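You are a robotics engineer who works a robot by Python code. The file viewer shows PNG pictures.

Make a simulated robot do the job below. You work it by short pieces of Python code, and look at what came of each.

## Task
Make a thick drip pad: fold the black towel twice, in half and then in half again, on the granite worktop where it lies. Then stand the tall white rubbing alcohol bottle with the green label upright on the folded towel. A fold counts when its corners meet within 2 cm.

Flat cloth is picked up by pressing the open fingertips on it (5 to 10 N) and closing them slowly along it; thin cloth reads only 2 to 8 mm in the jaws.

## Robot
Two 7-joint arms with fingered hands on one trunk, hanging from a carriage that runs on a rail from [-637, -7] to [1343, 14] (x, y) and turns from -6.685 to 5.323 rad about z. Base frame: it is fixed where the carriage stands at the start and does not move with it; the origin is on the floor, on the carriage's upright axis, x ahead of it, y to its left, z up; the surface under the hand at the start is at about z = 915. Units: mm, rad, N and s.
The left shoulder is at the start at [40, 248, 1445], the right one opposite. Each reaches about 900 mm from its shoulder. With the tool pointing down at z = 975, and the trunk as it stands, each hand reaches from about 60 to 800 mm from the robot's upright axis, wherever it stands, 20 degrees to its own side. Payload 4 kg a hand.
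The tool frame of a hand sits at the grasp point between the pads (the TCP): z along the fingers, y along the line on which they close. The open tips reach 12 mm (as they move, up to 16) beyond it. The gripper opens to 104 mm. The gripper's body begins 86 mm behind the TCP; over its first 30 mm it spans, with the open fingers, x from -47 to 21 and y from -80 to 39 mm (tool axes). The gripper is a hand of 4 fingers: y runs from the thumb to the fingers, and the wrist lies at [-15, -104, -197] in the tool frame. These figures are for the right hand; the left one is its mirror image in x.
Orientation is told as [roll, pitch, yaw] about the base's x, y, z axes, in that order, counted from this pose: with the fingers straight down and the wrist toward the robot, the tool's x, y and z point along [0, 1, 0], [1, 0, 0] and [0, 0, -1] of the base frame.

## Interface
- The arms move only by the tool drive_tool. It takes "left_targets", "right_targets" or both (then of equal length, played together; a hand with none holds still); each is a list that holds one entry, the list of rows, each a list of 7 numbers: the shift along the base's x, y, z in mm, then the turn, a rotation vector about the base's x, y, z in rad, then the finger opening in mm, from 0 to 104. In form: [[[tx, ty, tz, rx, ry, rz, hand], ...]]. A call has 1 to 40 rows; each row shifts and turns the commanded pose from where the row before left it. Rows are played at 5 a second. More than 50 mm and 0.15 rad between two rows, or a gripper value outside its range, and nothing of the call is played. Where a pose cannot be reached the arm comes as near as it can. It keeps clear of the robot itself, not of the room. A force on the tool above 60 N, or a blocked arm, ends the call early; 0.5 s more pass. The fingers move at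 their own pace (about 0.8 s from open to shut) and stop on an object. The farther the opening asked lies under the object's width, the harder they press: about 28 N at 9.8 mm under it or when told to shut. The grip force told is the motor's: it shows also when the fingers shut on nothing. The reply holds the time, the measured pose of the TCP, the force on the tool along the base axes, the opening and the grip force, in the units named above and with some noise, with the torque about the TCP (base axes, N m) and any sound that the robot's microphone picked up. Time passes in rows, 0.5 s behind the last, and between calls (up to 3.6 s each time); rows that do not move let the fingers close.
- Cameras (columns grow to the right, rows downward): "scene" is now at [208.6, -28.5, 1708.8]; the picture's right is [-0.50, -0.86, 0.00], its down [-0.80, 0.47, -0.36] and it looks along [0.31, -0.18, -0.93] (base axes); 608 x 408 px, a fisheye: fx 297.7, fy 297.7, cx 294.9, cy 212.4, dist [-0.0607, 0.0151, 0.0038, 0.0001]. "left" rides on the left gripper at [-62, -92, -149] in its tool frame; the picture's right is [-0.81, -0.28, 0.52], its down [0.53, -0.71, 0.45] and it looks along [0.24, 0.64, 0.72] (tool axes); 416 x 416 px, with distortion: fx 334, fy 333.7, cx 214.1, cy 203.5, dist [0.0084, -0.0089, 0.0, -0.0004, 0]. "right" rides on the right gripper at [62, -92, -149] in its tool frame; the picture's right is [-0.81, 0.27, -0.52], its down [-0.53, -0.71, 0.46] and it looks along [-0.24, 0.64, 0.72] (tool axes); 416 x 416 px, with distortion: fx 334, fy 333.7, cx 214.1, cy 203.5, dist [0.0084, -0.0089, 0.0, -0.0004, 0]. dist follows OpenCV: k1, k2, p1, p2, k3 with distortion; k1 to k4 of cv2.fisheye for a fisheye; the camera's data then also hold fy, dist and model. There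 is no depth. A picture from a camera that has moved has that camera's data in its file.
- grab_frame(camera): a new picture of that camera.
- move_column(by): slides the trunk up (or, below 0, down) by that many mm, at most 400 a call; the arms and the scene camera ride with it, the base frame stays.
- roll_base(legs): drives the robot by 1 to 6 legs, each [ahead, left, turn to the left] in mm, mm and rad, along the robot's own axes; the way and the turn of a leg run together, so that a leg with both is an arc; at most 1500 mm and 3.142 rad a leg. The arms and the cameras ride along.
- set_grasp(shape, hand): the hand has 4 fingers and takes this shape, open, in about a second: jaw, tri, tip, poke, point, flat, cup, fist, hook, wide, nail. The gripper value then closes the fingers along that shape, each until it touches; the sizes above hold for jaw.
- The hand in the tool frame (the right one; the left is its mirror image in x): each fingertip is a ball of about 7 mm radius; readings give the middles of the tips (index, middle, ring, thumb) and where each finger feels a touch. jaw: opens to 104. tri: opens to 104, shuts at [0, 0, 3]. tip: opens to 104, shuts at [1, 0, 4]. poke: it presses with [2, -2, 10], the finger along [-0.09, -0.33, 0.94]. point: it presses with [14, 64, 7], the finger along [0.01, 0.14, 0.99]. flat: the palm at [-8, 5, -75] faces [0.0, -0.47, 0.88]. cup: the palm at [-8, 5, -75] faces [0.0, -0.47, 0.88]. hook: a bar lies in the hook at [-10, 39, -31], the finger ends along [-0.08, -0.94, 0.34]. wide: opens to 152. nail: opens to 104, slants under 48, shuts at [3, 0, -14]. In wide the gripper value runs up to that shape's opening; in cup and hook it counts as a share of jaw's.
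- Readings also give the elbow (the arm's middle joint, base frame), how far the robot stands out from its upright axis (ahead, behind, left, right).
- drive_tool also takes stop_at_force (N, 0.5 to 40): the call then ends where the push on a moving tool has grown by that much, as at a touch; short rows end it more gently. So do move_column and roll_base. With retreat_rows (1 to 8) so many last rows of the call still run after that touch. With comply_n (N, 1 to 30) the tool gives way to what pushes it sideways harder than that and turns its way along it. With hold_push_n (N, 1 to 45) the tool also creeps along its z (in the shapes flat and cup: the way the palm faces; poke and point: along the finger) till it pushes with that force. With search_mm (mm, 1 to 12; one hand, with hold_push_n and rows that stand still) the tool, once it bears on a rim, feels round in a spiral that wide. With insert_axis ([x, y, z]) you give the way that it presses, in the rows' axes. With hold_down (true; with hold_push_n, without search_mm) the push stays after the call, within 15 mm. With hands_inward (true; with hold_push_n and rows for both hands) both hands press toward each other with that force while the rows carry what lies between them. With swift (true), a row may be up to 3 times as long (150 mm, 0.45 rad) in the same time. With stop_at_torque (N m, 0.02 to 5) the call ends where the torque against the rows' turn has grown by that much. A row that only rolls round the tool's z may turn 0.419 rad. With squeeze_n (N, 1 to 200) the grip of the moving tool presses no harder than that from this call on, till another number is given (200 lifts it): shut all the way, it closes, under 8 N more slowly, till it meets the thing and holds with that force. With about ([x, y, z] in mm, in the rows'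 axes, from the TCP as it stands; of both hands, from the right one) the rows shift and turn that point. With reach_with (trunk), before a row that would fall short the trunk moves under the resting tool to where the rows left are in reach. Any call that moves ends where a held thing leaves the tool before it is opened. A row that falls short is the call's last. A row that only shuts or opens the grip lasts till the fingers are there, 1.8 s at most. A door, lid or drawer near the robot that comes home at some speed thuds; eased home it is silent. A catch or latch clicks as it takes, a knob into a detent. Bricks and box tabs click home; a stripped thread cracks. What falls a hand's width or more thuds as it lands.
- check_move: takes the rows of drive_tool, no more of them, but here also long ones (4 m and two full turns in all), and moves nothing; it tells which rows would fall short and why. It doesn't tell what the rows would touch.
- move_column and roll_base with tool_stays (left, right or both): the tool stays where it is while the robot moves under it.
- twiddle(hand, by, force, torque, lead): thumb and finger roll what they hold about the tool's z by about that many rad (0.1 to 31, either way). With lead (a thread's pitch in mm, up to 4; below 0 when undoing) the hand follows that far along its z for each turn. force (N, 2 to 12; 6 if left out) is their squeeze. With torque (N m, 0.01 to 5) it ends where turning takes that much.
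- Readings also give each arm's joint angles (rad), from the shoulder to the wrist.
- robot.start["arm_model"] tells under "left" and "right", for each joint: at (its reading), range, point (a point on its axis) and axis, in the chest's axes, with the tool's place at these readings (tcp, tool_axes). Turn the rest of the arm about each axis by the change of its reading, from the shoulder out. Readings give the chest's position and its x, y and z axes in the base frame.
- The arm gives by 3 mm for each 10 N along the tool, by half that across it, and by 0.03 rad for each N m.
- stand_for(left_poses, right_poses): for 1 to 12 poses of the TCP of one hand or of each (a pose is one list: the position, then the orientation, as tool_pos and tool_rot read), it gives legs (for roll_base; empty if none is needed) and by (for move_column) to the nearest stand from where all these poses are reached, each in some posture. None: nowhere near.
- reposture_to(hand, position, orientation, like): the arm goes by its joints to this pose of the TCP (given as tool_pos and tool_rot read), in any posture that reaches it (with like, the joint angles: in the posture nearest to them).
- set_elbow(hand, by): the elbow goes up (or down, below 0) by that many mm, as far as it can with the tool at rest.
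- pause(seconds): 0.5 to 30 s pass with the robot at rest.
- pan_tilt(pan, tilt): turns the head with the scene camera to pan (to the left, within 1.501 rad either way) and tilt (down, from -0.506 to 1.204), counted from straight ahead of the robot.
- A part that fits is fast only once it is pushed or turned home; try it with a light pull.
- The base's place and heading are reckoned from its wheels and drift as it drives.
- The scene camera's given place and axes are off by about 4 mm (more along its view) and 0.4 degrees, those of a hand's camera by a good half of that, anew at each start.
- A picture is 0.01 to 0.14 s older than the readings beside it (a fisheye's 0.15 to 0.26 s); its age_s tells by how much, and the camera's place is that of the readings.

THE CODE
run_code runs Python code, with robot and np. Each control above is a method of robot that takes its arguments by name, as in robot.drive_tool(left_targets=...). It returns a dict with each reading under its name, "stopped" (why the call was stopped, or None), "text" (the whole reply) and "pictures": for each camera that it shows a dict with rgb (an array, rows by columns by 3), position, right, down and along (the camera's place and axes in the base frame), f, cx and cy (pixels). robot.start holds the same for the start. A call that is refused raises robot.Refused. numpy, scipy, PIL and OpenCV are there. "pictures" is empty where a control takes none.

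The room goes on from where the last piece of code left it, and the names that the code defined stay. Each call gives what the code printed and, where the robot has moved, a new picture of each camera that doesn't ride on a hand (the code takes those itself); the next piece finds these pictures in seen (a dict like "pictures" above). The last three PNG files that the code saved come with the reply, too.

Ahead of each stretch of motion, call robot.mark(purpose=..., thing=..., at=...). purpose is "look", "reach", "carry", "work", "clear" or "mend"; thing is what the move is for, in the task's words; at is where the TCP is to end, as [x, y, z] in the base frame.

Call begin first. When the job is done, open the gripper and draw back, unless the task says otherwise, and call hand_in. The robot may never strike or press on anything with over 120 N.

Request:
begin()

```text
The code runs in /workdir/runs/start0.
time: 0.0
left_tool_pos: [457.1, -48.2, 1221.0]
left_tool_rot: [-0.002, -0.001, 0.0]
left_wrist_force: [-0.3, 0.2, -0.7]
left_moment: [-0.01, 0.01, 0.02]
left_opening: 103.5
left_grasp_force: 0.0
left_shape: jaw
left_fingertips: [[-5.7, 58.4, 2.5], [11.4, 58.0, 3.5], [28.4, 59.9, 0.0], [0.2, -58.7, 2.0]]
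left_joint angles: [0.646, -0.005, -0.876, 1.986, -0.002, -1.991, 0.874]
left_elbow: [252.1, 224.4, 1198.4]
right_tool_pos: [388.9, -430.8, 1242.7]
right_tool_rot: [0.0, 0.001, -0.001]
right_wrist_force: [0.5, -0.4, 0.4]
right_moment: [-0.01, 0.0, -0.01]
right_opening: 103.6
right_grasp_force: 0.0
right_shape: jaw
right_fingertips: [[6.2, 57.9, 3.1], [-11.7, 58.6, 3.9], [-27.8, 58.2, -0.4], [-0.7, -59.3, 1.9]]
right_joint angles: [0.045, 2.56, -0.618, 2.363, 0.955, -0.054, 1.367]
right_elbow: [52.9, -441.5, 1706.8]
trunk travel left (down, up): [-567.0, 196.0]
robot x, y, heading: [1.2, 2.2, 0.001]
stands out: [533.0, 94.0, 317.0, 521.0]
chest position: [0.8, -0.6, 1444.9]
chest axes: [[1.0, 0.0, 0.0], [0.0, 1.0, 0.0], [0.0, 0.0, 1.0]]
head pan, tilt: [-0.529, 1.201]
at 0 s; pictures: scene
```

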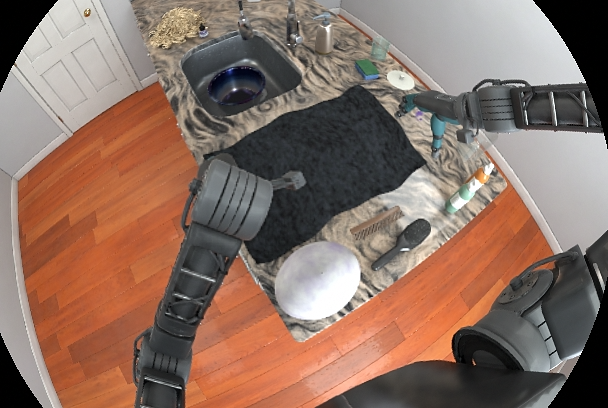

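```python
import numpy as np, cv2
from PIL import Image
print(robot.start.keys())
print(robot.start['arm_model'])
pics={}
for c in ['scene','left','right']:
    r=robot.grab_frame(camera=c)
    p=r['pictures'][c]; pics[c]=p
    print(c,{k:v for k,v in p.items() if k!='rgb'})
    im=Image.fromarray(p['rgb'])
    s=3 if c=='scene' else 2
    im.resize((im.width*s,im.height*s),Image.LANCZOS).save(f'{c}0.png')
```

```text
dict_keys(['stopped', 'text', 'time', 'left_tool_pos', 'left_tool_rot', 'left_wrist_force', 'left_moment', 'left_opening', 'left_grasp_force', 'left_shape', 'left_fingertips', 'left_joint angles', 'left_elbow', 'right_tool_pos', 'right_tool_rot', 'right_wrist_force', 'right_moment', 'right_opening', 'right_grasp_force', 'right_shape', 'right_fingertips', 'right_joint angles', 'right_elbow', 'trunk travel left (down, up)', 'robot x, y, heading', 'stands out', 'chest position', 'chest axes', 'head pan, tilt', 'pictures', 'arm_model'])
{'left': {'at': [0.64664, -0.00506, -0.87616, 1.98618, -0.00227, -1.9909, 0.87493], 'range': [[-1.15192, 2.96706], [-0.40143, 2.56563], [-2.56563, 2.56563], [0.03491, 2.51327], [-2.86234, 2.86234], [-2.00713, 2.00713], [-3.00197, 3.00197]], 'point': [[40.0, 176.5, 0.0], [40.0, 248.3, 0.0], [98.6, 247.8, -77.7], [251.1, 223.0, -247.0], [299.4, 134.5, -188.4], [352.5, -33.1, -26.4], [385.6, -33.1, -70.3]], 'axis': [[0.0, -1.0, 0.0], [0.7982, 0.0, 0.6025], [-0.6024, 0.0051, 0.7981], [-0.6152, -0.6401, -0.4603], [-0.2222, 0.7009, -0.6778], [-0.6135, -0.6408, -0.4616], [-0.6013, 0.0001, 0.799]], 'slides': [False, False, False, False, False, False, False], 'tcp': [456.8, -48.1, -223.7], 'tool_axes': [[0.0003, 1.0, 0.0001], [1.0, -0.0003, -0.0006], [-0.0006, 0.0001, -1.0]]}, 'right': {'at': [0.04625, 2.56005, -0.61767, 2.36352, 0.95539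, -0.05341, 1.36677], 'range': [[-1.15192, 2.96706], [-0.40143, 2.56563], [-2.56563, 2.56563], [0.03491, 2.51327], [-2.86234, 2.86234], [-2.00713, 2.00713], [-3.00197, 3.00197]], 'point': [[40.0, -176.5, 0.0], [40.0, -248.3, 0.0], [36.2, -301.7, 81.3], [53.0, -441.4, 262.2], [138.9, -458.1, 185.1], [284.5, -445.7, -4.0], [317.6, -445.7, -47.9]], 'axis': [[0.0, -1.0, 0.0], [-0.9989, 0.0, -0.0462], [-0.0386, -0.5494, 0.8347], [0.5578, 0.6812, 0.4742], [0.6094, 0.0517, -0.7912], [0.7821, -0.2031, 0.5891], [0.6016, -0.0005, -0.7988]], 'slides': [False, False, False, False, False, False, False], 'tcp': [388.9, -430.8, -201.3], 'tool_axes': [[0.0008, 1.0, -0.0001], [1.0, -0.0008, -0.0003], [-0.0003, -0.0001, -1.0]]}}
scene {'position': array([ 208.6,  -28.5, 1708.8]), 'right': array([-0.5048, -0.8632,  0.    ]), 'down': array([-0.8046,  0.4705, -0.3624]), 'along': array([ 0.3128, -0.1829, -0.932 ]), 'f': 297.7, 'cx': 294.9, 'cy': 212.4, 'fy': 297.7, 'dist': array([-0.0607,  0.0151,  0.0038,  0.0001]), 'model': 'fisheye', 'age_s': 0.203}
left {'position': array([ 364.4, -110.1, 1370. ]), 'right': array([-0.2757, -0.8109, -0.5163]), 'down': array([-0.7143,  0.5322, -0.4544]), 'along': array([ 0.6432,  0.2435, -0.726 ]), 'f': 334.0, 'cx': 214.1, 'cy': 203.5, 'fy': 333.7, 'dist': array([ 0.0084, -0.0089,  0.    , -0.0004,  0.    ]), 'model': 'radial', 'age_s': 0.102}
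right {'position': array([ 296.4, -369.1, 1392.8]), 'right': array([ 0.2733, -0.812 ,  0.5157]), 'down': array([-0.7136, -0.5306, -0.4572]), 'along': array([ 0.645 , -0.2431, -0.7245]), 'f': 334.0, 'cx': 214.1, 'cy': 203.5, 'fy': 333.7, 'dist': array([ 0.0084, -0.0089,  0.    , -0.0004,  0.    ]), 'model': 'radial', 'age_s': 0.07}
at 0 s; pictures: scene0.png, left0.png, right0.png
```

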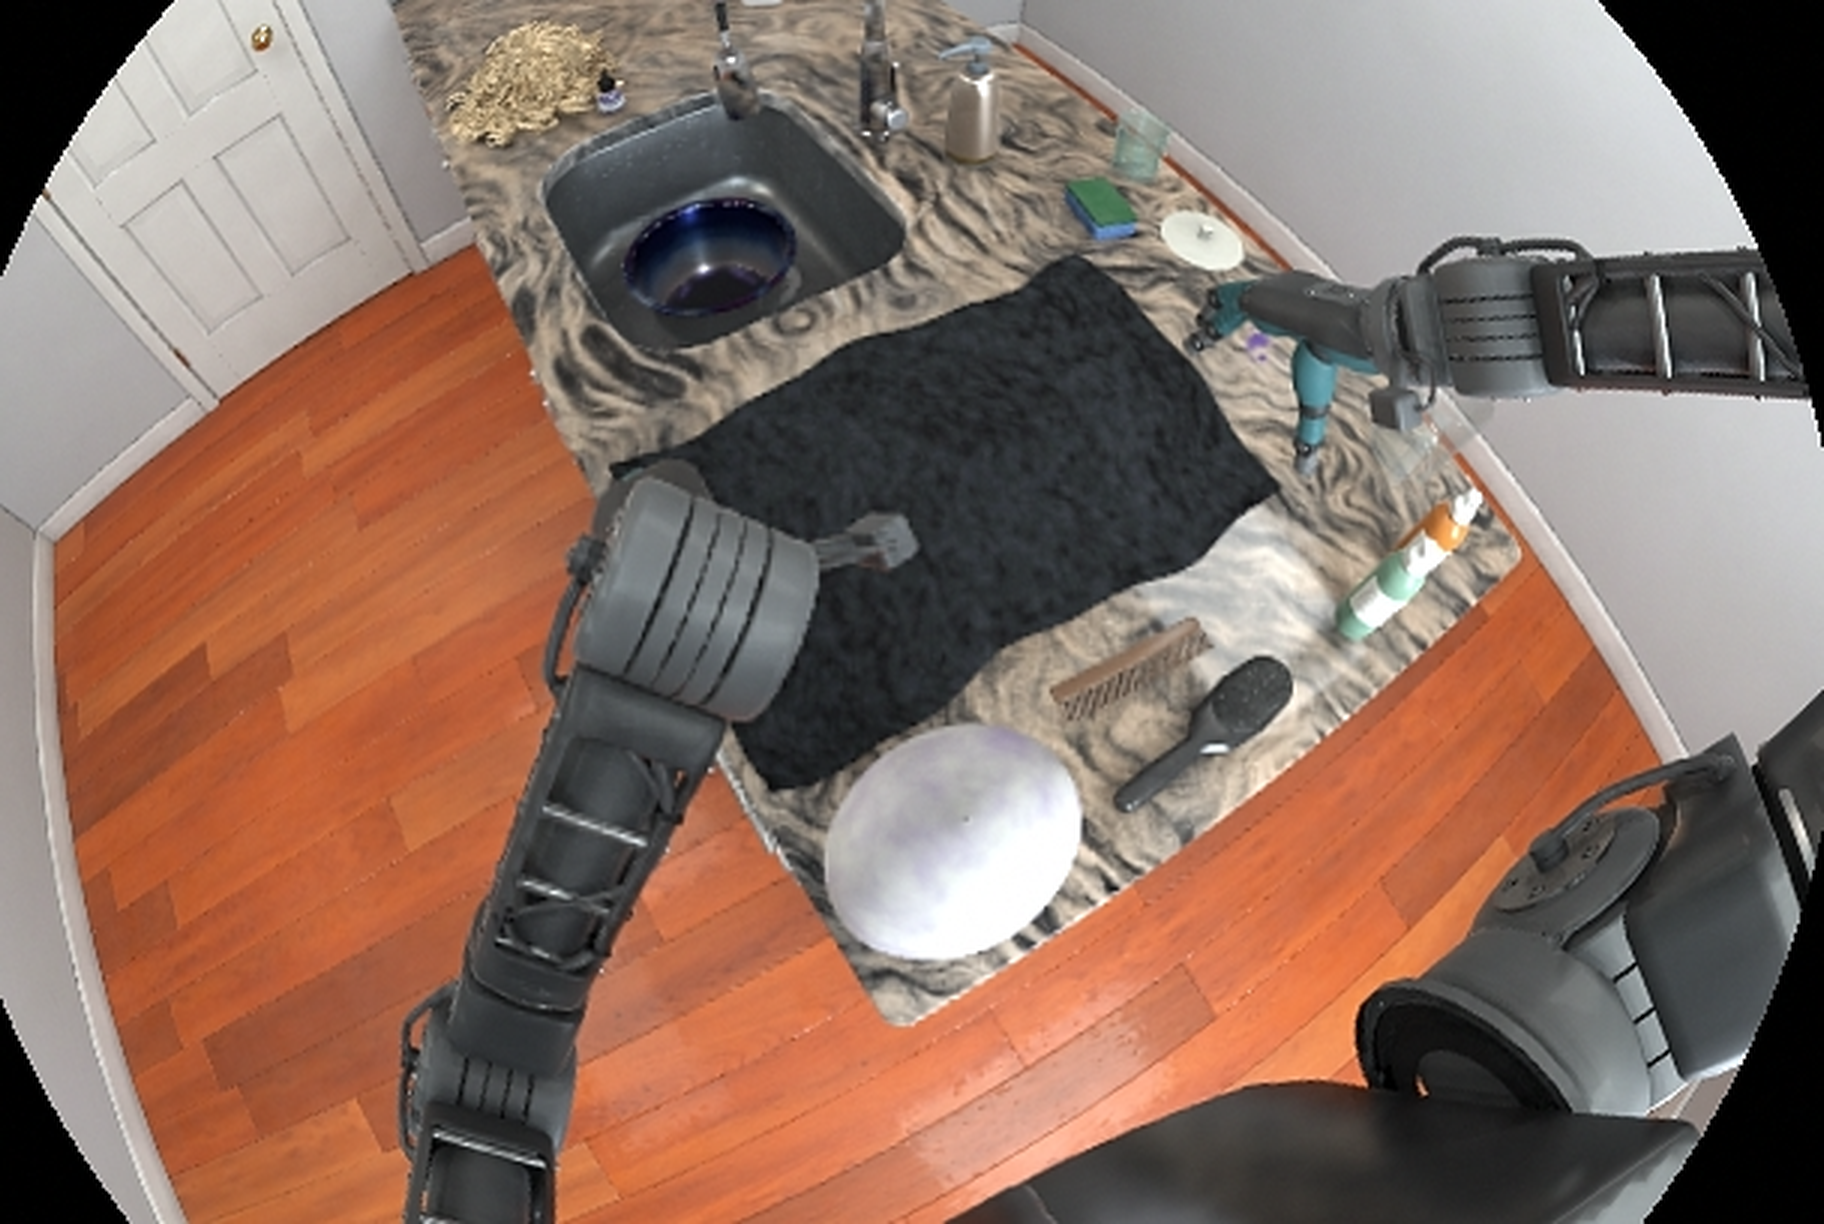

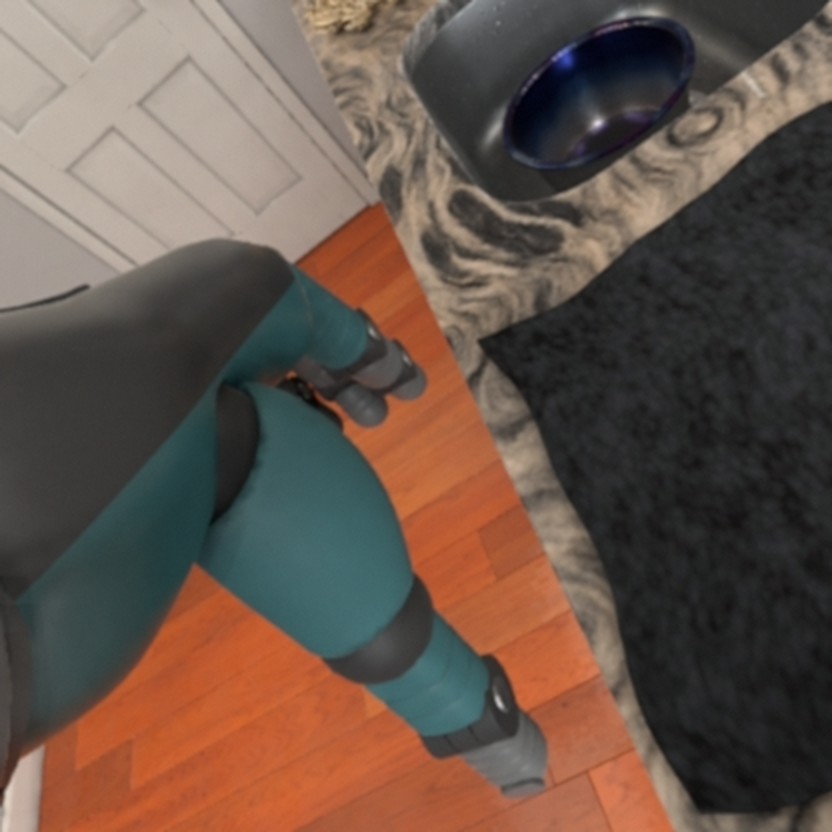

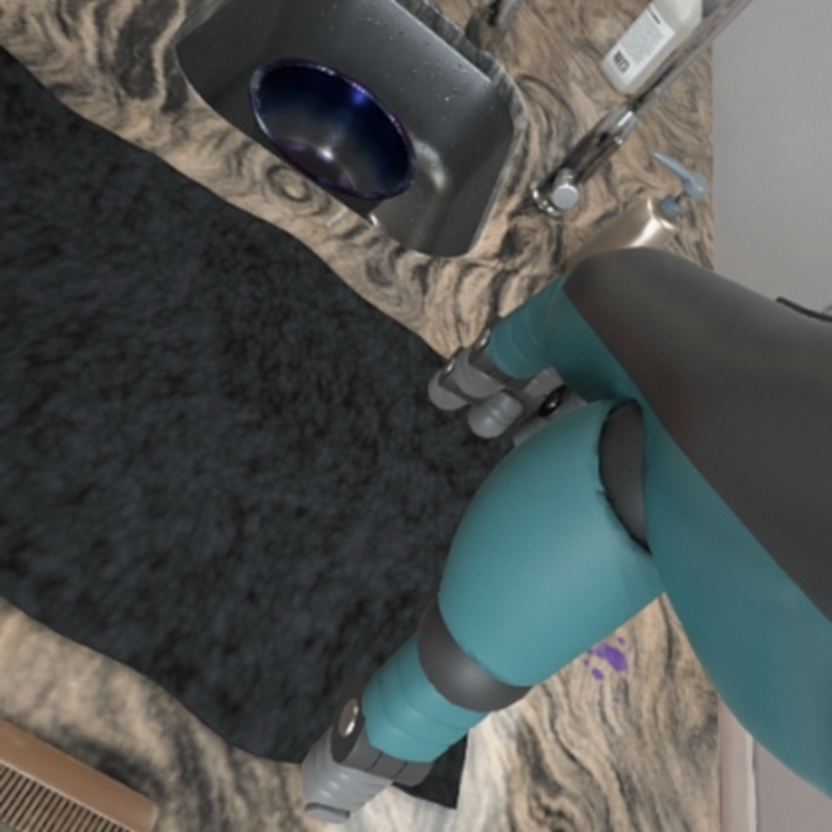

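```python
def proj(p,P):
    P=np.asarray(P,float).reshape(-1,3)-p['position']
    X=P@p['right'];Y=P@p['down'];Z=P@p['along']
    d=p['dist']
    if p['model']=='fisheye':
        r=np.hypot(X,Y);th=np.arctan2(r,Z)
        td=th*(1+d[0]*th**2+d[1]*th**4+d[2]*th**6+d[3]*th**8)
        s=td/np.maximum(r,1e-9)
        return np.stack([p['cx']+p['f']*X*s,p['cy']+p['fy']*Y*s],1)
    Z=np.where(Z>1,Z,np.nan)
    x=X/Z;y=Y/Z;r2=x*x+y*y
    k=1+d[0]*r2+d[1]*r2**2+d[4]*r2**3
    k=np.where(r2>2,np.nan,k)
    xd=x*k+2*d[2]*x*y+d[3]*(r2+2*x*x);yd=y*k+d[2]*(r2+2*y*y)+2*d[3]*x*y
    return np.stack([p['cx']+p['f']*xd,p['cy']+p['fy']*yd],1)
def ray(p,uv):
    K=np.array([[p['f'],0,p['cx']],[0,p['fy'],p['cy']],[0,0,1.]])
    uv=np.asarray(uv,float).reshape(-1,1,2)
    if p['model']=='fisheye': n=cv2.fisheye.undistortPoints(uv,K,np.array(p['dist']).reshape(4,1))
    else: n=cv2.undistortPoints(uv,K,np.array(p['dist']))
    n=n.reshape(-1,2)
    D=n[:,:1]*p['right']+n[:,1:]*p['down']+p['along']
    return D/np.linalg.norm(D,axis=1,keepdims=True)
def onz(p,uv,z=915):
    D=ray(p,uv);t=(z-p['position'][2])/D[:,2]
    return p['position']+D*t[:,None]
def tri(obs):
    A=np.zeros((3,3));b=np.zeros(3)
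    for p,uv in obs:
        d=ray(p,uv)[0];M=np.eye(3)-np.outer(d,d);A+=M;b+=M@p['position']
    X=np.linalg.solve(A,b)
    return X,[np.round(proj(p,X)[0]-np.array(uv),1) for p,uv in obs]
def ortho(p,fn,xr=(100,1000),yr=(-800,150),z=915,s=1.2,grid=100,gamma=0.7,marks=()):
    # up = +x, left = +y
    H=int((xr[1]-xr[0])*s);W=int((yr[1]-yr[0])*s)
    xs=xr[1]-(np.arange(H))/s; ys=yr[1]-(np.arange(W))/s
    XX,YY=np.meshgrid(xs,ys,indexing='ij')
    uv=proj(p,np.stack([XX.ravel(),YY.ravel(),np.full(XX.size,z)],1)).reshape(H,W,2).astype(np.float32)
    uv=np.nan_to_num(uv,nan=-10)
    im=cv2.remap(p['rgb'],uv[...,0],uv[...,1],cv2.INTER_CUBIC)
    im=(255*(im/255.)**gamma).astype(np.uint8).copy()
    raw=im.copy()
    if grid:
        for x in range(int(np.ceil(xr[0]/grid)*grid),int(xr[1])+1,grid):
            r=int(round((xr[1]-x)*s));cv2.line(im,(0,r),(W,r),(0,255,255),1);cv2.putText(im,str(x),(2,r-2),0,0.45,(255,255,0),1)
        for y in range(int(np.ceil(yr[0]/grid)*grid),int(yr[1])+1,grid):
            c=int(round((yr[1]-y)*s));cv2.line(im,(c,0),(c,H),(0,255,255),1);cv2.putText(im,str(y),(c+2,12),0,0.45,(255,255,0),1)
        im=cv2.addWeighted(im,0.55,raw,0.45,0)
    for m in marks:
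        cv2.circle(im,(int(round((yr[1]-m[1])*s)),int(round((xr[1]-m[0])*s))),4,(255,0,0),1)
    if fn: Image.fromarray(im).save(fn)
    return raw
def save(p,fn,s=2,box=None,gamma=1):
    a=p['rgb']
    a=(255*(a/255.)**gamma).astype(np.uint8)
    im=Image.fromarray(a)
    if box: im=im.crop(box)
    im.resize((int(im.width*s),int(im.height*s)),Image.LANCZOS).save(fn)
for c in pics: ortho(pics[c],f'o_{c}.png')
```

```text
at 0 s; pictures: o_scene.png, o_left.png, o_right.png
```

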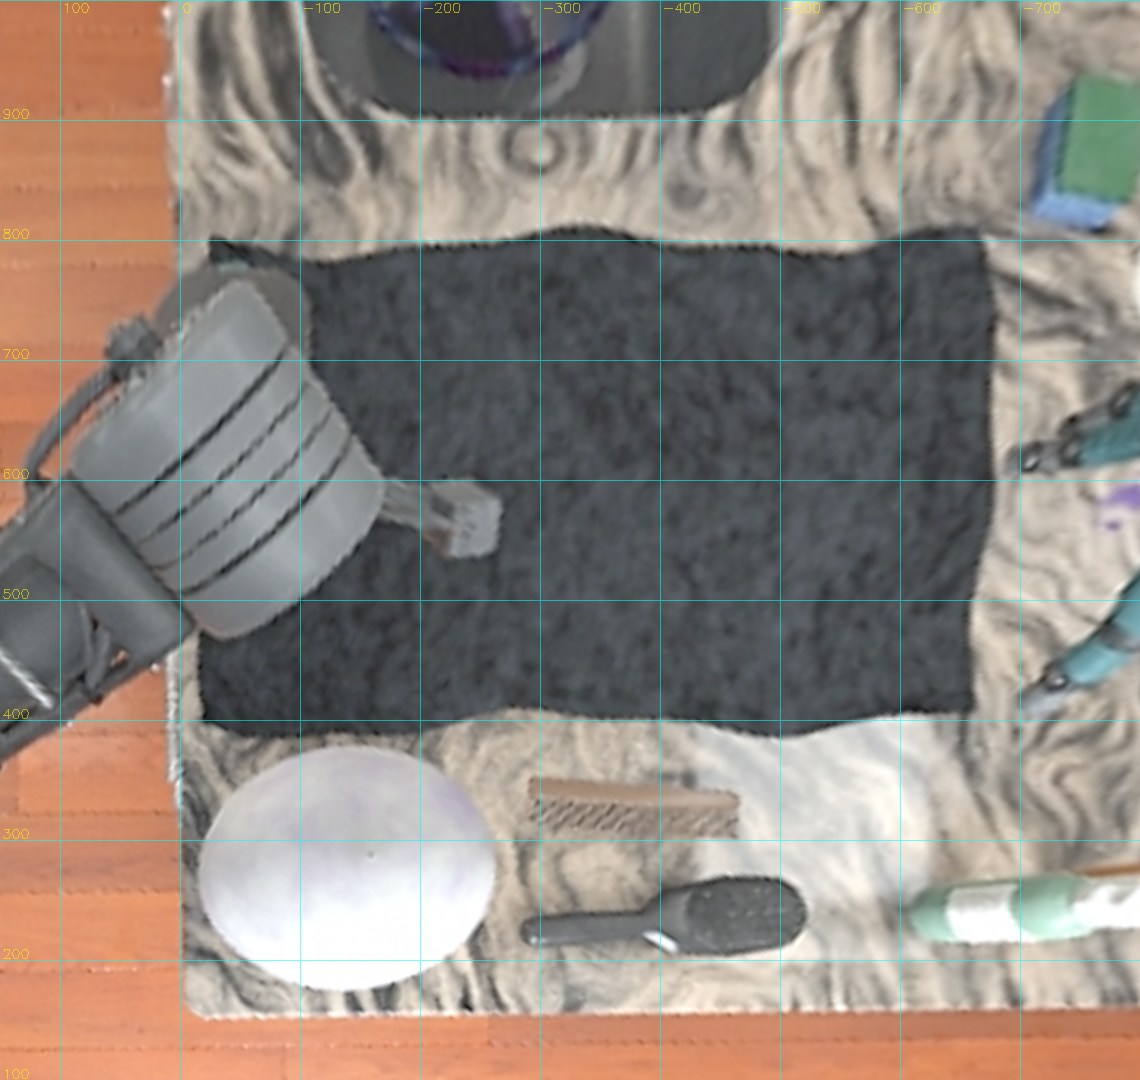

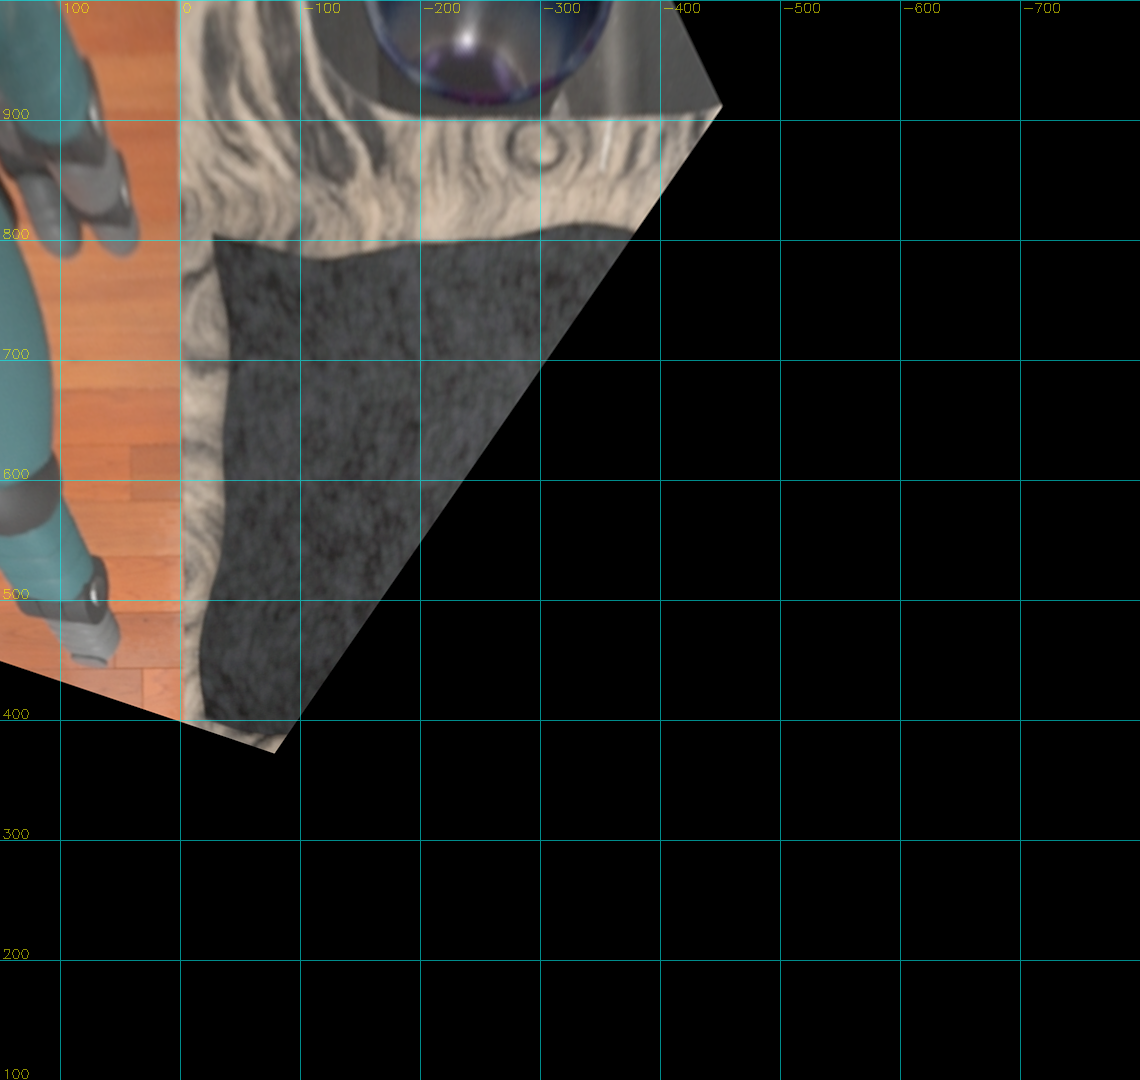

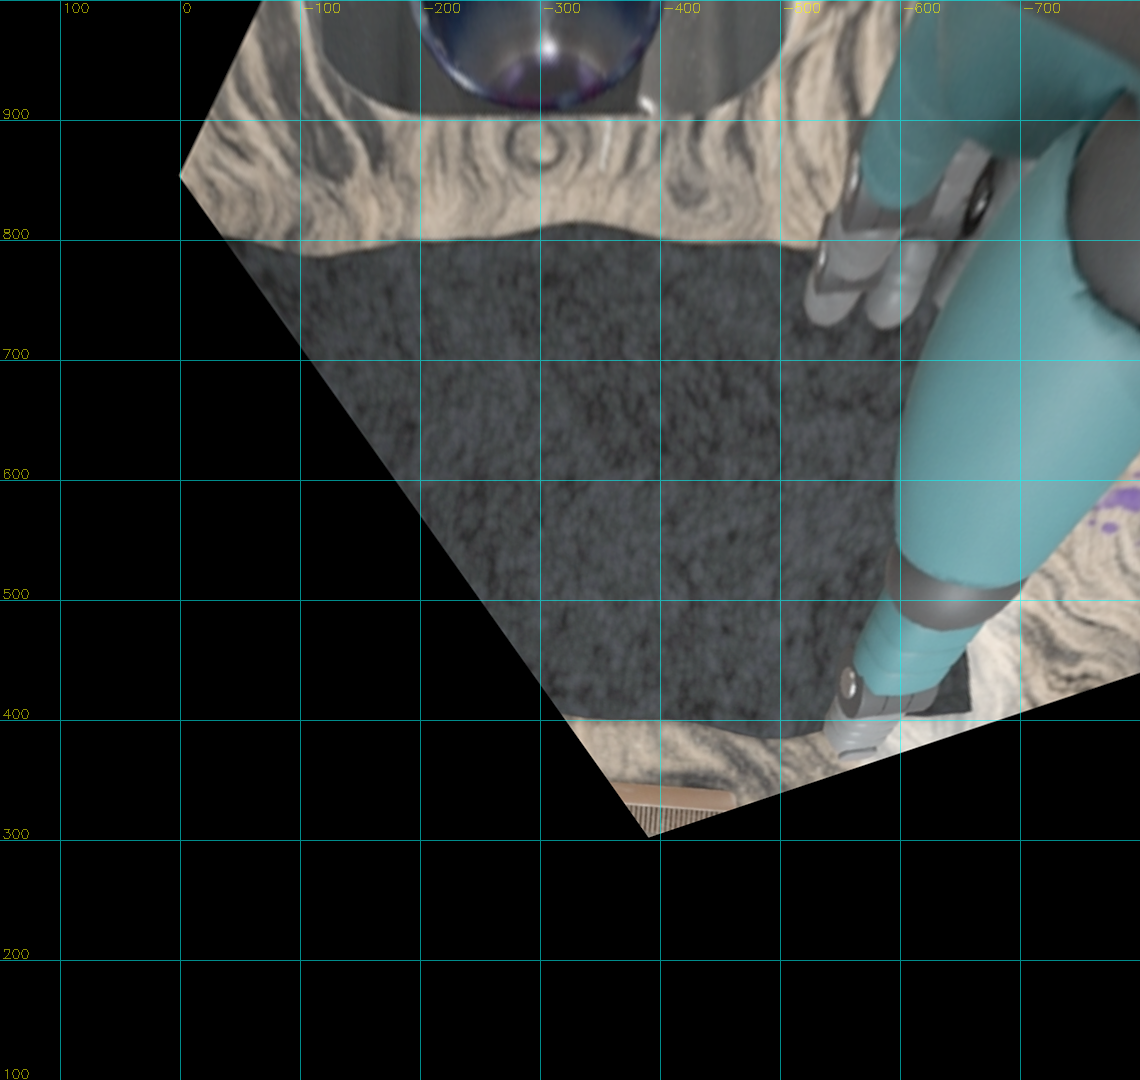

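```python
robot.mark(purpose="look",thing="rubbing alcohol bottle",at=[457,-48,1221])
r=robot.pan_tilt(pan=0.0,tilt=0.95)
print(r['text'])
s1=robot.grab_frame(camera='scene')['pictures']['scene']
print({k:v for k,v in s1.items() if k!='rgb'})
save(s1,'s1.png',3)
```

```text
time: 1.4
left_tool_pos: [457.1, -48.2, 1221.0]
left_tool_rot: [-0.002, -0.001, 0.0]
left_wrist_force: [0.2, 1.0, 0.0]
left_moment: [-0.01, -0.03, -0.01]
left_opening: 103.5
left_grasp_force: 0.0
left_shape: jaw
left_fingertips: [[-5.7, 58.4, 2.5], [11.4, 58.0, 3.5], [28.4, 59.9, 0.0], [0.2, -58.7, 2.0]]
left_joint angles: [0.646, -0.005, -0.876, 1.986, -0.002, -1.991, 0.874]
left_elbow: [252.1, 224.4, 1198.4]
right_tool_pos: [388.9, -430.8, 1242.7]
right_tool_rot: [0.0, 0.001, -0.001]
right_wrist_force: [0.0, 0.5, -0.4]
right_moment: [-0.01, -0.02, -0.01]
right_opening: 103.6
right_grasp_force: 0.1
right_shape: jaw
right_fingertips: [[6.2, 57.9, 3.1], [-11.7, 58.6, 3.9], [-27.8, 58.2, -0.4], [-0.7, -59.3, 1.9]]
right_joint angles: [0.045, 2.56, -0.618, 2.363, 0.955, -0.054, 1.367]
right_elbow: [52.9, -441.5, 1706.8]
trunk travel left (down, up): [-567.0, 196.0]
robot x, y, heading: [1.2, 2.2, 0.001]
stands out: [533.0, 94.0, 317.0, 521.0]
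chest position: [0.8, -0.6, 1444.9]
chest axes: [[1.0, 0.0, 0.0], [0.0, 1.0, 0.0], [0.0, 0.0, 1.0]]
head pan, tilt: [-0.002, 0.951]
{'position': array([ 2.334e+02, -1.000e-01,  1.725e+03]), 'right': array([-0.001, -1.   ,  0.   ]), 'down': array([-8.138e-01,  8.000e-04, -5.811e-01]), 'along': array([ 5.811e-01, -6.000e-04, -8.138e-01]), 'f': 297.7, 'cx': 294.9, 'cy': 212.4, 'fy': 297.7, 'dist': array([-0.0607,  0.0151,  0.0038,  0.0001]), 'model': 'fisheye', 'age_s': 0.217}
at 1 s; pictures: scene, s1.png
```

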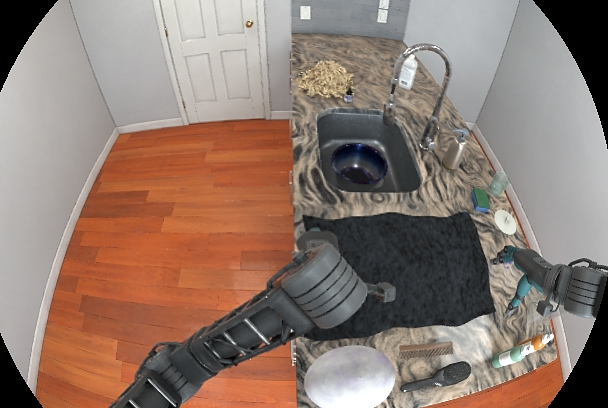

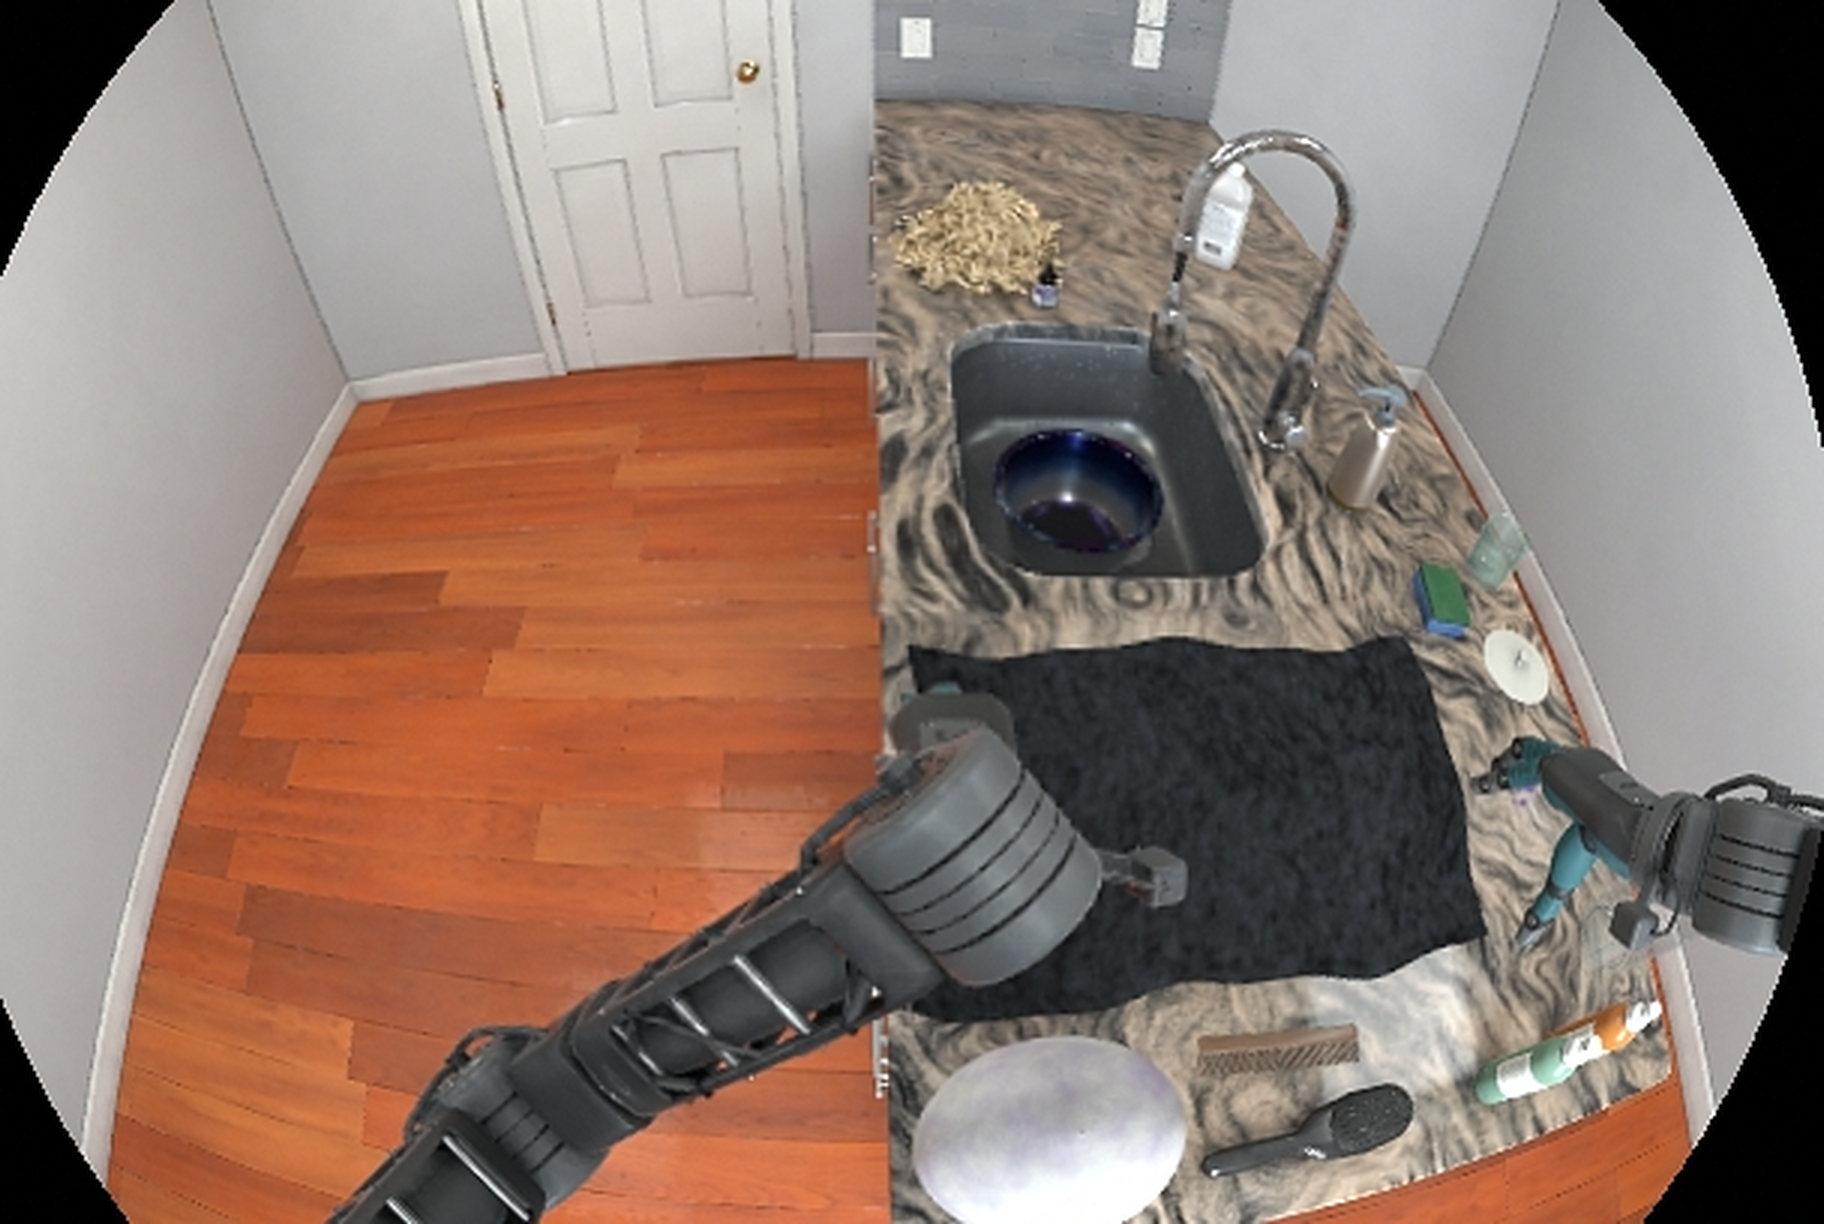

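```python
s0=pics['scene']
print('head dot',tri([(s0,(966/3-0.33,818/3-0.33)),(s1,(1081/3-0.33,1131/3-0.33))]))
print('bottle base',onz(s1,[(1212/3,266/3)]), onz(pics['right'],[(615/2,88/2)]))
print('faucet base',onz(s1,[(1278/3,437/3)]),onz(pics['right'],[(548/2,197/2)]))
fb=onz(s1,[(1278/3,437/3)])[0]
def onx(p,uv,x):
    D=ray(p,uv);t=(x-p['position'][0])/D[:,0];return p['position']+D*t[:,None]
print('faucet top/spout',onx(s1,[(1275/3,135/3),(1165/3,370/3),(1190/3,200/3)],fb[0]))
print('spout',tri([(s1,(1165/3,365/3)),(pics['right'],(485/2,45/2))]))
bb=onz(s1,[(1212/3,266/3)])[0]
print('bottle top',onx(s1,[(1237/3,165/3)],bb[0]+30))
save(s1,'b1.png',10,(375,35,440,105)); save(pics['right'],'b2.png',8,(280,0,380,70))
ortho(s1,'o1.png',xr=(100,2000),yr=(-1100,100),s=0.6)
```

```text
head dot (array([ 257.71411665, -108.75125834, 1219.9137121 ]), [array([-0. ,  0.1]), array([ 0.1, -0.1])])
bottle base [[1688.95418811 -631.47651109  915.        ]] [[1697.05910807 -654.91965932  915.        ]]
faucet base [[1180.81694651 -592.02567631  915.        ]] [[1194.96718217 -586.15192691  915.        ]]
faucet top/spout [[1180.81694651 -452.37981404 1396.85472592]
 [1180.81694651 -382.02815728 1022.57804448]
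 [1180.81694651 -362.89227491 1289.32607656]]
spout (array([1199.27718739, -388.84086633, 1019.98609045]), [array([ 0.4, -0.4]), array([-0.9,  0.3])])
bottle top [[1718.95418811 -647.14208342 1132.55185438]]
at 1 s; pictures: b1.png, b2.png, o1.png
```

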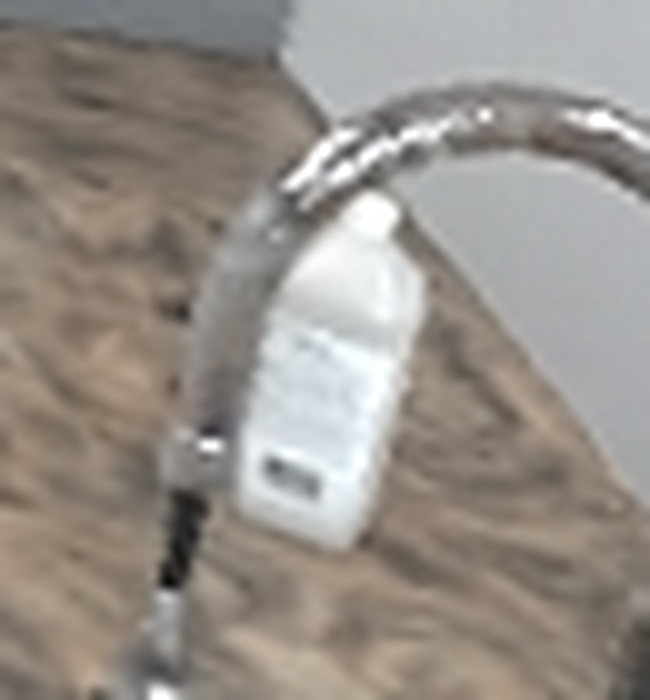

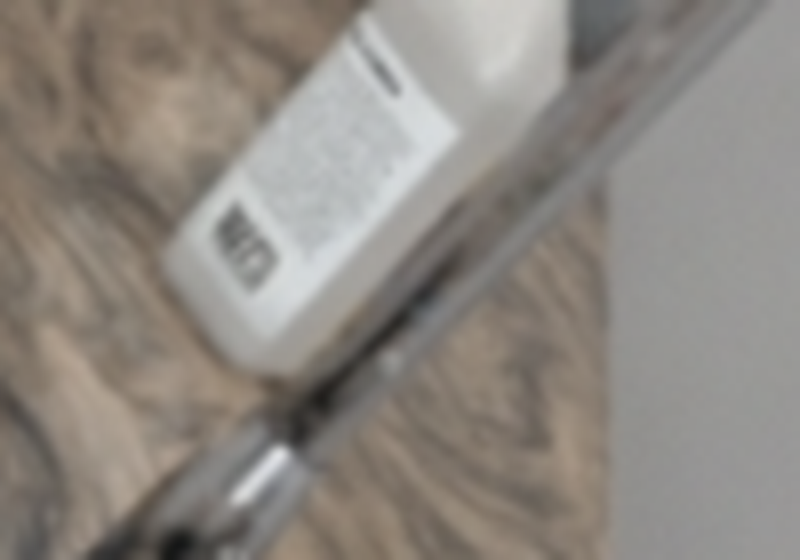

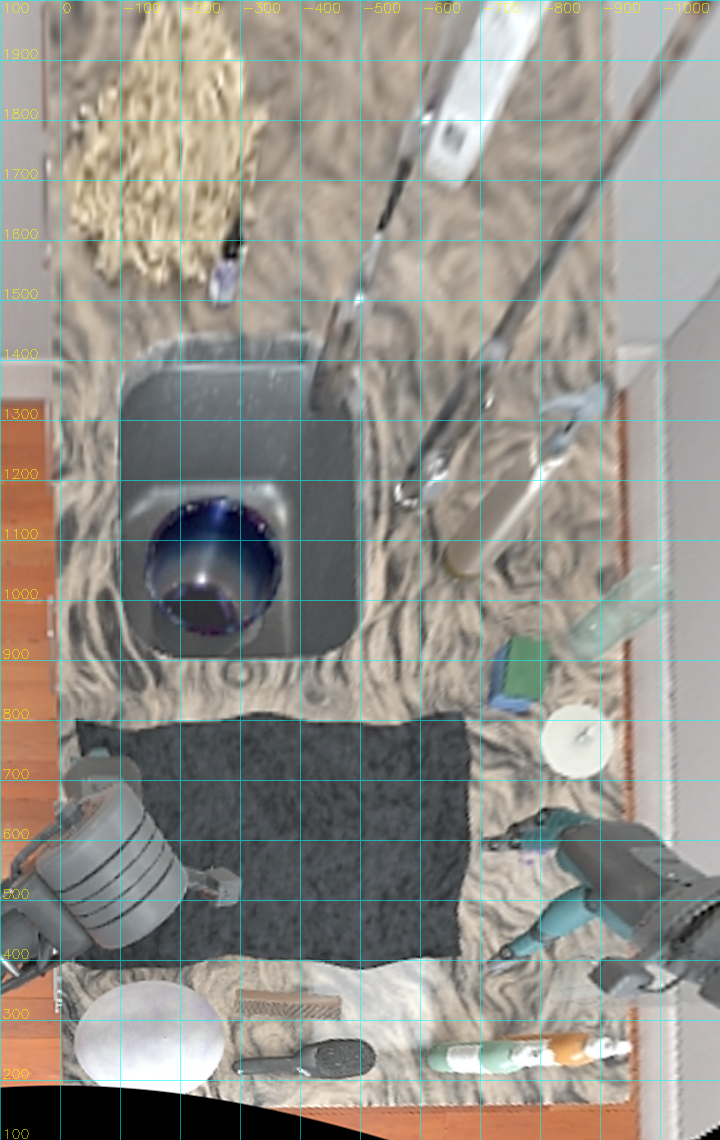

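```python
from scipy.spatial.transform import Rotation as Rot
R0=np.array([[0,1,0],[1,0,0],[0,0,-1.]]).T
def rpy2R(rpy): return Rot.from_euler('xyz',rpy).as_matrix()@R0
def R2rpy(R): return Rot.from_matrix(R@R0.T).as_euler('xyz')
h=-np.pi/2
for name,L,Rr in [('y-dir fold',[[785,-640,930,0,0,h],[785,-350,1200,0,0,h],[785,-50,930,0,0,h]],[[425,-640,930,0,0,h],[425,-350,1200,0,0,h],[425,-50,930,0,0,h]]),]:
    try:
        r=robot.stand_for(left_poses=L,right_poses=Rr);print(name,r['text'])
    except Exception as e: print(e)
for tgt in [(0,0,800),(0,0,900),(0,0,1000),(100,0,1000)]:
    d=np.array(tgt)-np.array([457.1,-48.2,1221.0])
    r=robot.check_move(left_targets=[[[0,0,d[2],0,0,0,104],[d[0],d[1],0,0,0,0,104]]])
    print(tgt,r['text']);
print(r.keys())
```

```text
y-dir fold legs: [[814.5, 8.7, 0.0], [0.0, 0.0, -1.571]]
by: -100.0
(0, 0, 800) every row is in reach
left fingertips at the last pose, as now bent (base frame): [[58.0, -6.0, 797.0], [59.0, 11.0, 796.0], [60.0, 28.0, 800.0], [-59.0, 0.0, 798.0]]
(0, 0, 900) every row is in reach
left fingertips at the last pose, as now bent (base frame): [[58.0, -6.0, 897.0], [59.0, 11.0, 896.0], [60.0, 28.0, 900.0], [-59.0, 0.0, 898.0]]
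(0, 0, 1000) every row is in reach
left fingertips at the last pose, as now bent (base frame): [[58.0, -6.0, 997.0], [59.0, 11.0, 996.0], [60.0, 28.0, 1000.0], [-59.0, 0.0, 998.0]]
(100, 0, 1000) every row is in reach
left fingertips at the last pose, as now bent (base frame): [[158.0, -6.0, 997.0], [159.0, 11.0, 996.0], [160.0, 28.0, 1000.0], [41.0, 0.0, 998.0]]
dict_keys(['stopped', 'text', 'every row is in reach', 'left fingertips at the last pose, as now bent (base frame)', 'pictures'])
at 1 s; pictures: scene
```

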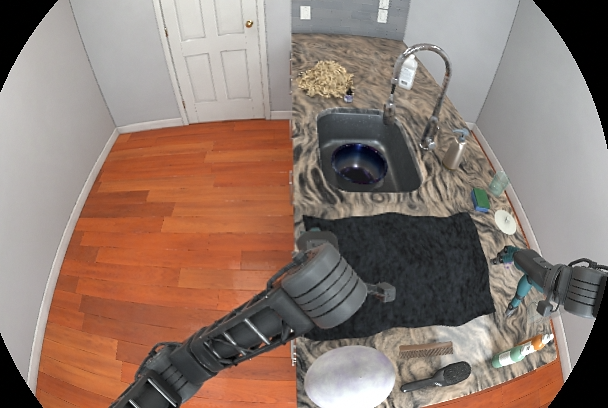

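```python
for z in [1000,1040,1080,1120,1160,1200]:
    for x in [20,100]:
        d=np.array([x,0,z])-np.array([457.1,-48.2,1221.0])
        r=robot.check_move(left_targets=[[[0,0,-250,0,0,0,104],[d[0],d[1],0,0,0,0,104],[0,0,d[2]+250,0,0,0,104]]])
        print(x,z,r['text'][:400].split('left fingertips')[0])
```

```text
20 1000 every row is in reach

100 1000 every row is in reach

20 1040 every row is in reach

100 1040 every row is in reach

20 1080 left hand would fall short: row 3 (row 3: the arm would meet the robot's body; short by 29.0 mm and 0.0 rad; the last pose is in reach with the trunk moved by 50.0 mm; with reach_with the robot looks for a place from which the rows are in reach)

100 1080 left hand would fall short: row 3 (row 3: the arm would meet the robot's body; short by 29.0 mm and 0.0 rad; the last pose is in reach with the trunk moved by 50.0 mm; with reach_with the robot looks for a place from which the rows are in reach)

20 1120 left hand would fall short: row 3 (row 3: the arm would meet the robot's body; short by 69.0 mm and 0.0 rad; the last pose is in reach with the trunk moved by 100.0 mm; with reach_with the robot looks for a place from which the rows are in reach)

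100 1120 left hand would fall short: row 3 (row 3: the arm would meet the robot's body; short by 68.0 mm and 0.0 rad; the last pose is in reach with the trunk moved by 100.0 mm; with reach_with the robot looks for a place from which the rows are in reach)

20 1160 left hand would fall short: row 3 (row 3: the arm would meet the robot's body; short by 108.0 mm and 0.0 rad; the last pose is in reach with the trunk moved by 150.0 mm; with reach_with the robot looks for a place from which the rows are in reach)

100 1160 left hand would fall short: row 3 (row 3: the arm would meet the robot's body; short by 108.0 mm and 0.0 rad; the last pose is in reach with the trunk moved by 150.0 mm; with reach_with the robot looks for a place from which the rows are in reach)

20 1200 left hand would fall short: row 3 (row 3: the arm would meet the robot's body; short by 149.0 mm and 0.0 rad; the last pose is in reach with the trunk moved by 150.0 mm; with reach_with the robot looks for a place from which the rows are in reach)

100 1200 left hand would fall short: row 3 (row 3: the arm would meet the robot's body; short by 147.0 mm and 0.0 rad; the last pose is in reach with the trunk moved by 150.0 mm; with reach_with the robot looks for a place from which the rows are in reach)
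at 1 s; pictures: scene
```

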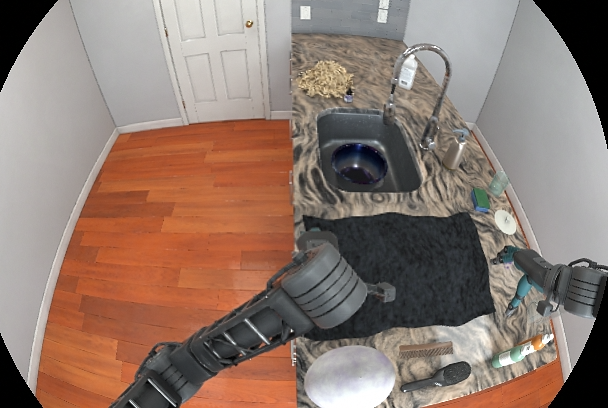

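```python
robot.mark(purpose="reach",thing="black towel",at=[552,-451,1221])
r=robot.roll_base(legs=[[600,6,0],[0,0,-np.pi/2]])
print(r['text'])
r=robot.pan_tilt(pan=0.0,tilt=1.2)
st=r
s2=robot.grab_frame(camera='scene')['pictures']['scene']
l2=robot.grab_frame(camera='left')['pictures']['left']
r2=robot.grab_frame(camera='right')['pictures']['right']
print(s2['position'])
save(s2,'s2.png',3); ortho(s2,'o2.png'); save(l2,'l2.png',2)
```

```text
time: 8.6
left_tool_pos: [553.8, -450.1, 1221.3]
left_tool_rot: [0.002, 0.001, -1.576]
left_wrist_force: [-0.6, -0.1, 0.3]
left_moment: [-0.03, 0.01, 0.01]
left_opening: 103.5
left_grasp_force: 0.1
left_shape: jaw
left_fingertips: [[-5.7, 58.4, 2.5], [11.4, 58.0, 3.5], [28.4, 59.9, 0.0], [0.2, -58.7, 2.0]]
left_joint angles: [0.648, -0.005, -0.876, 1.986, -0.002, -1.991, 0.874]
left_elbow: [826.6, -247.2, 1197.9]
right_tool_pos: [172.1, -379.6, 1242.6]
right_tool_rot: [0.001, -0.001, -1.578]
right_wrist_force: [-0.1, -1.3, 1.7]
right_moment: [0.0, 0.03, 0.0]
right_opening: 103.6
right_grasp_force: 0.1
right_shape: jaw
right_fingertips: [[6.2, 57.9, 3.1], [-11.7, 58.6, 3.9], [-27.8, 58.2, -0.4], [-0.7, -59.3, 1.9]]
right_joint angles: [0.047, 2.559, -0.618, 2.363, 0.955, -0.054, 1.367]
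right_elbow: [162.5, -43.5, 1705.2]
trunk travel left (down, up): [-567.0, 196.0]
robot x, y, heading: [605.9, 6.6, -1.578]
stands out: [533.0, 94.0, 317.0, 521.0]
chest position: [606.5, 6.7, 1444.2]
chest axes: [[-0.0053, -1.0, 0.0], [1.0, -0.0053, 0.0001], [-0.0001, 0.0, 1.0]]
head pan, tilt: [0.0, 0.951]
[ 603.9 -210.1 1708.9]
at 10 s; pictures: scene, s2.png, o2.png, l2.png
```

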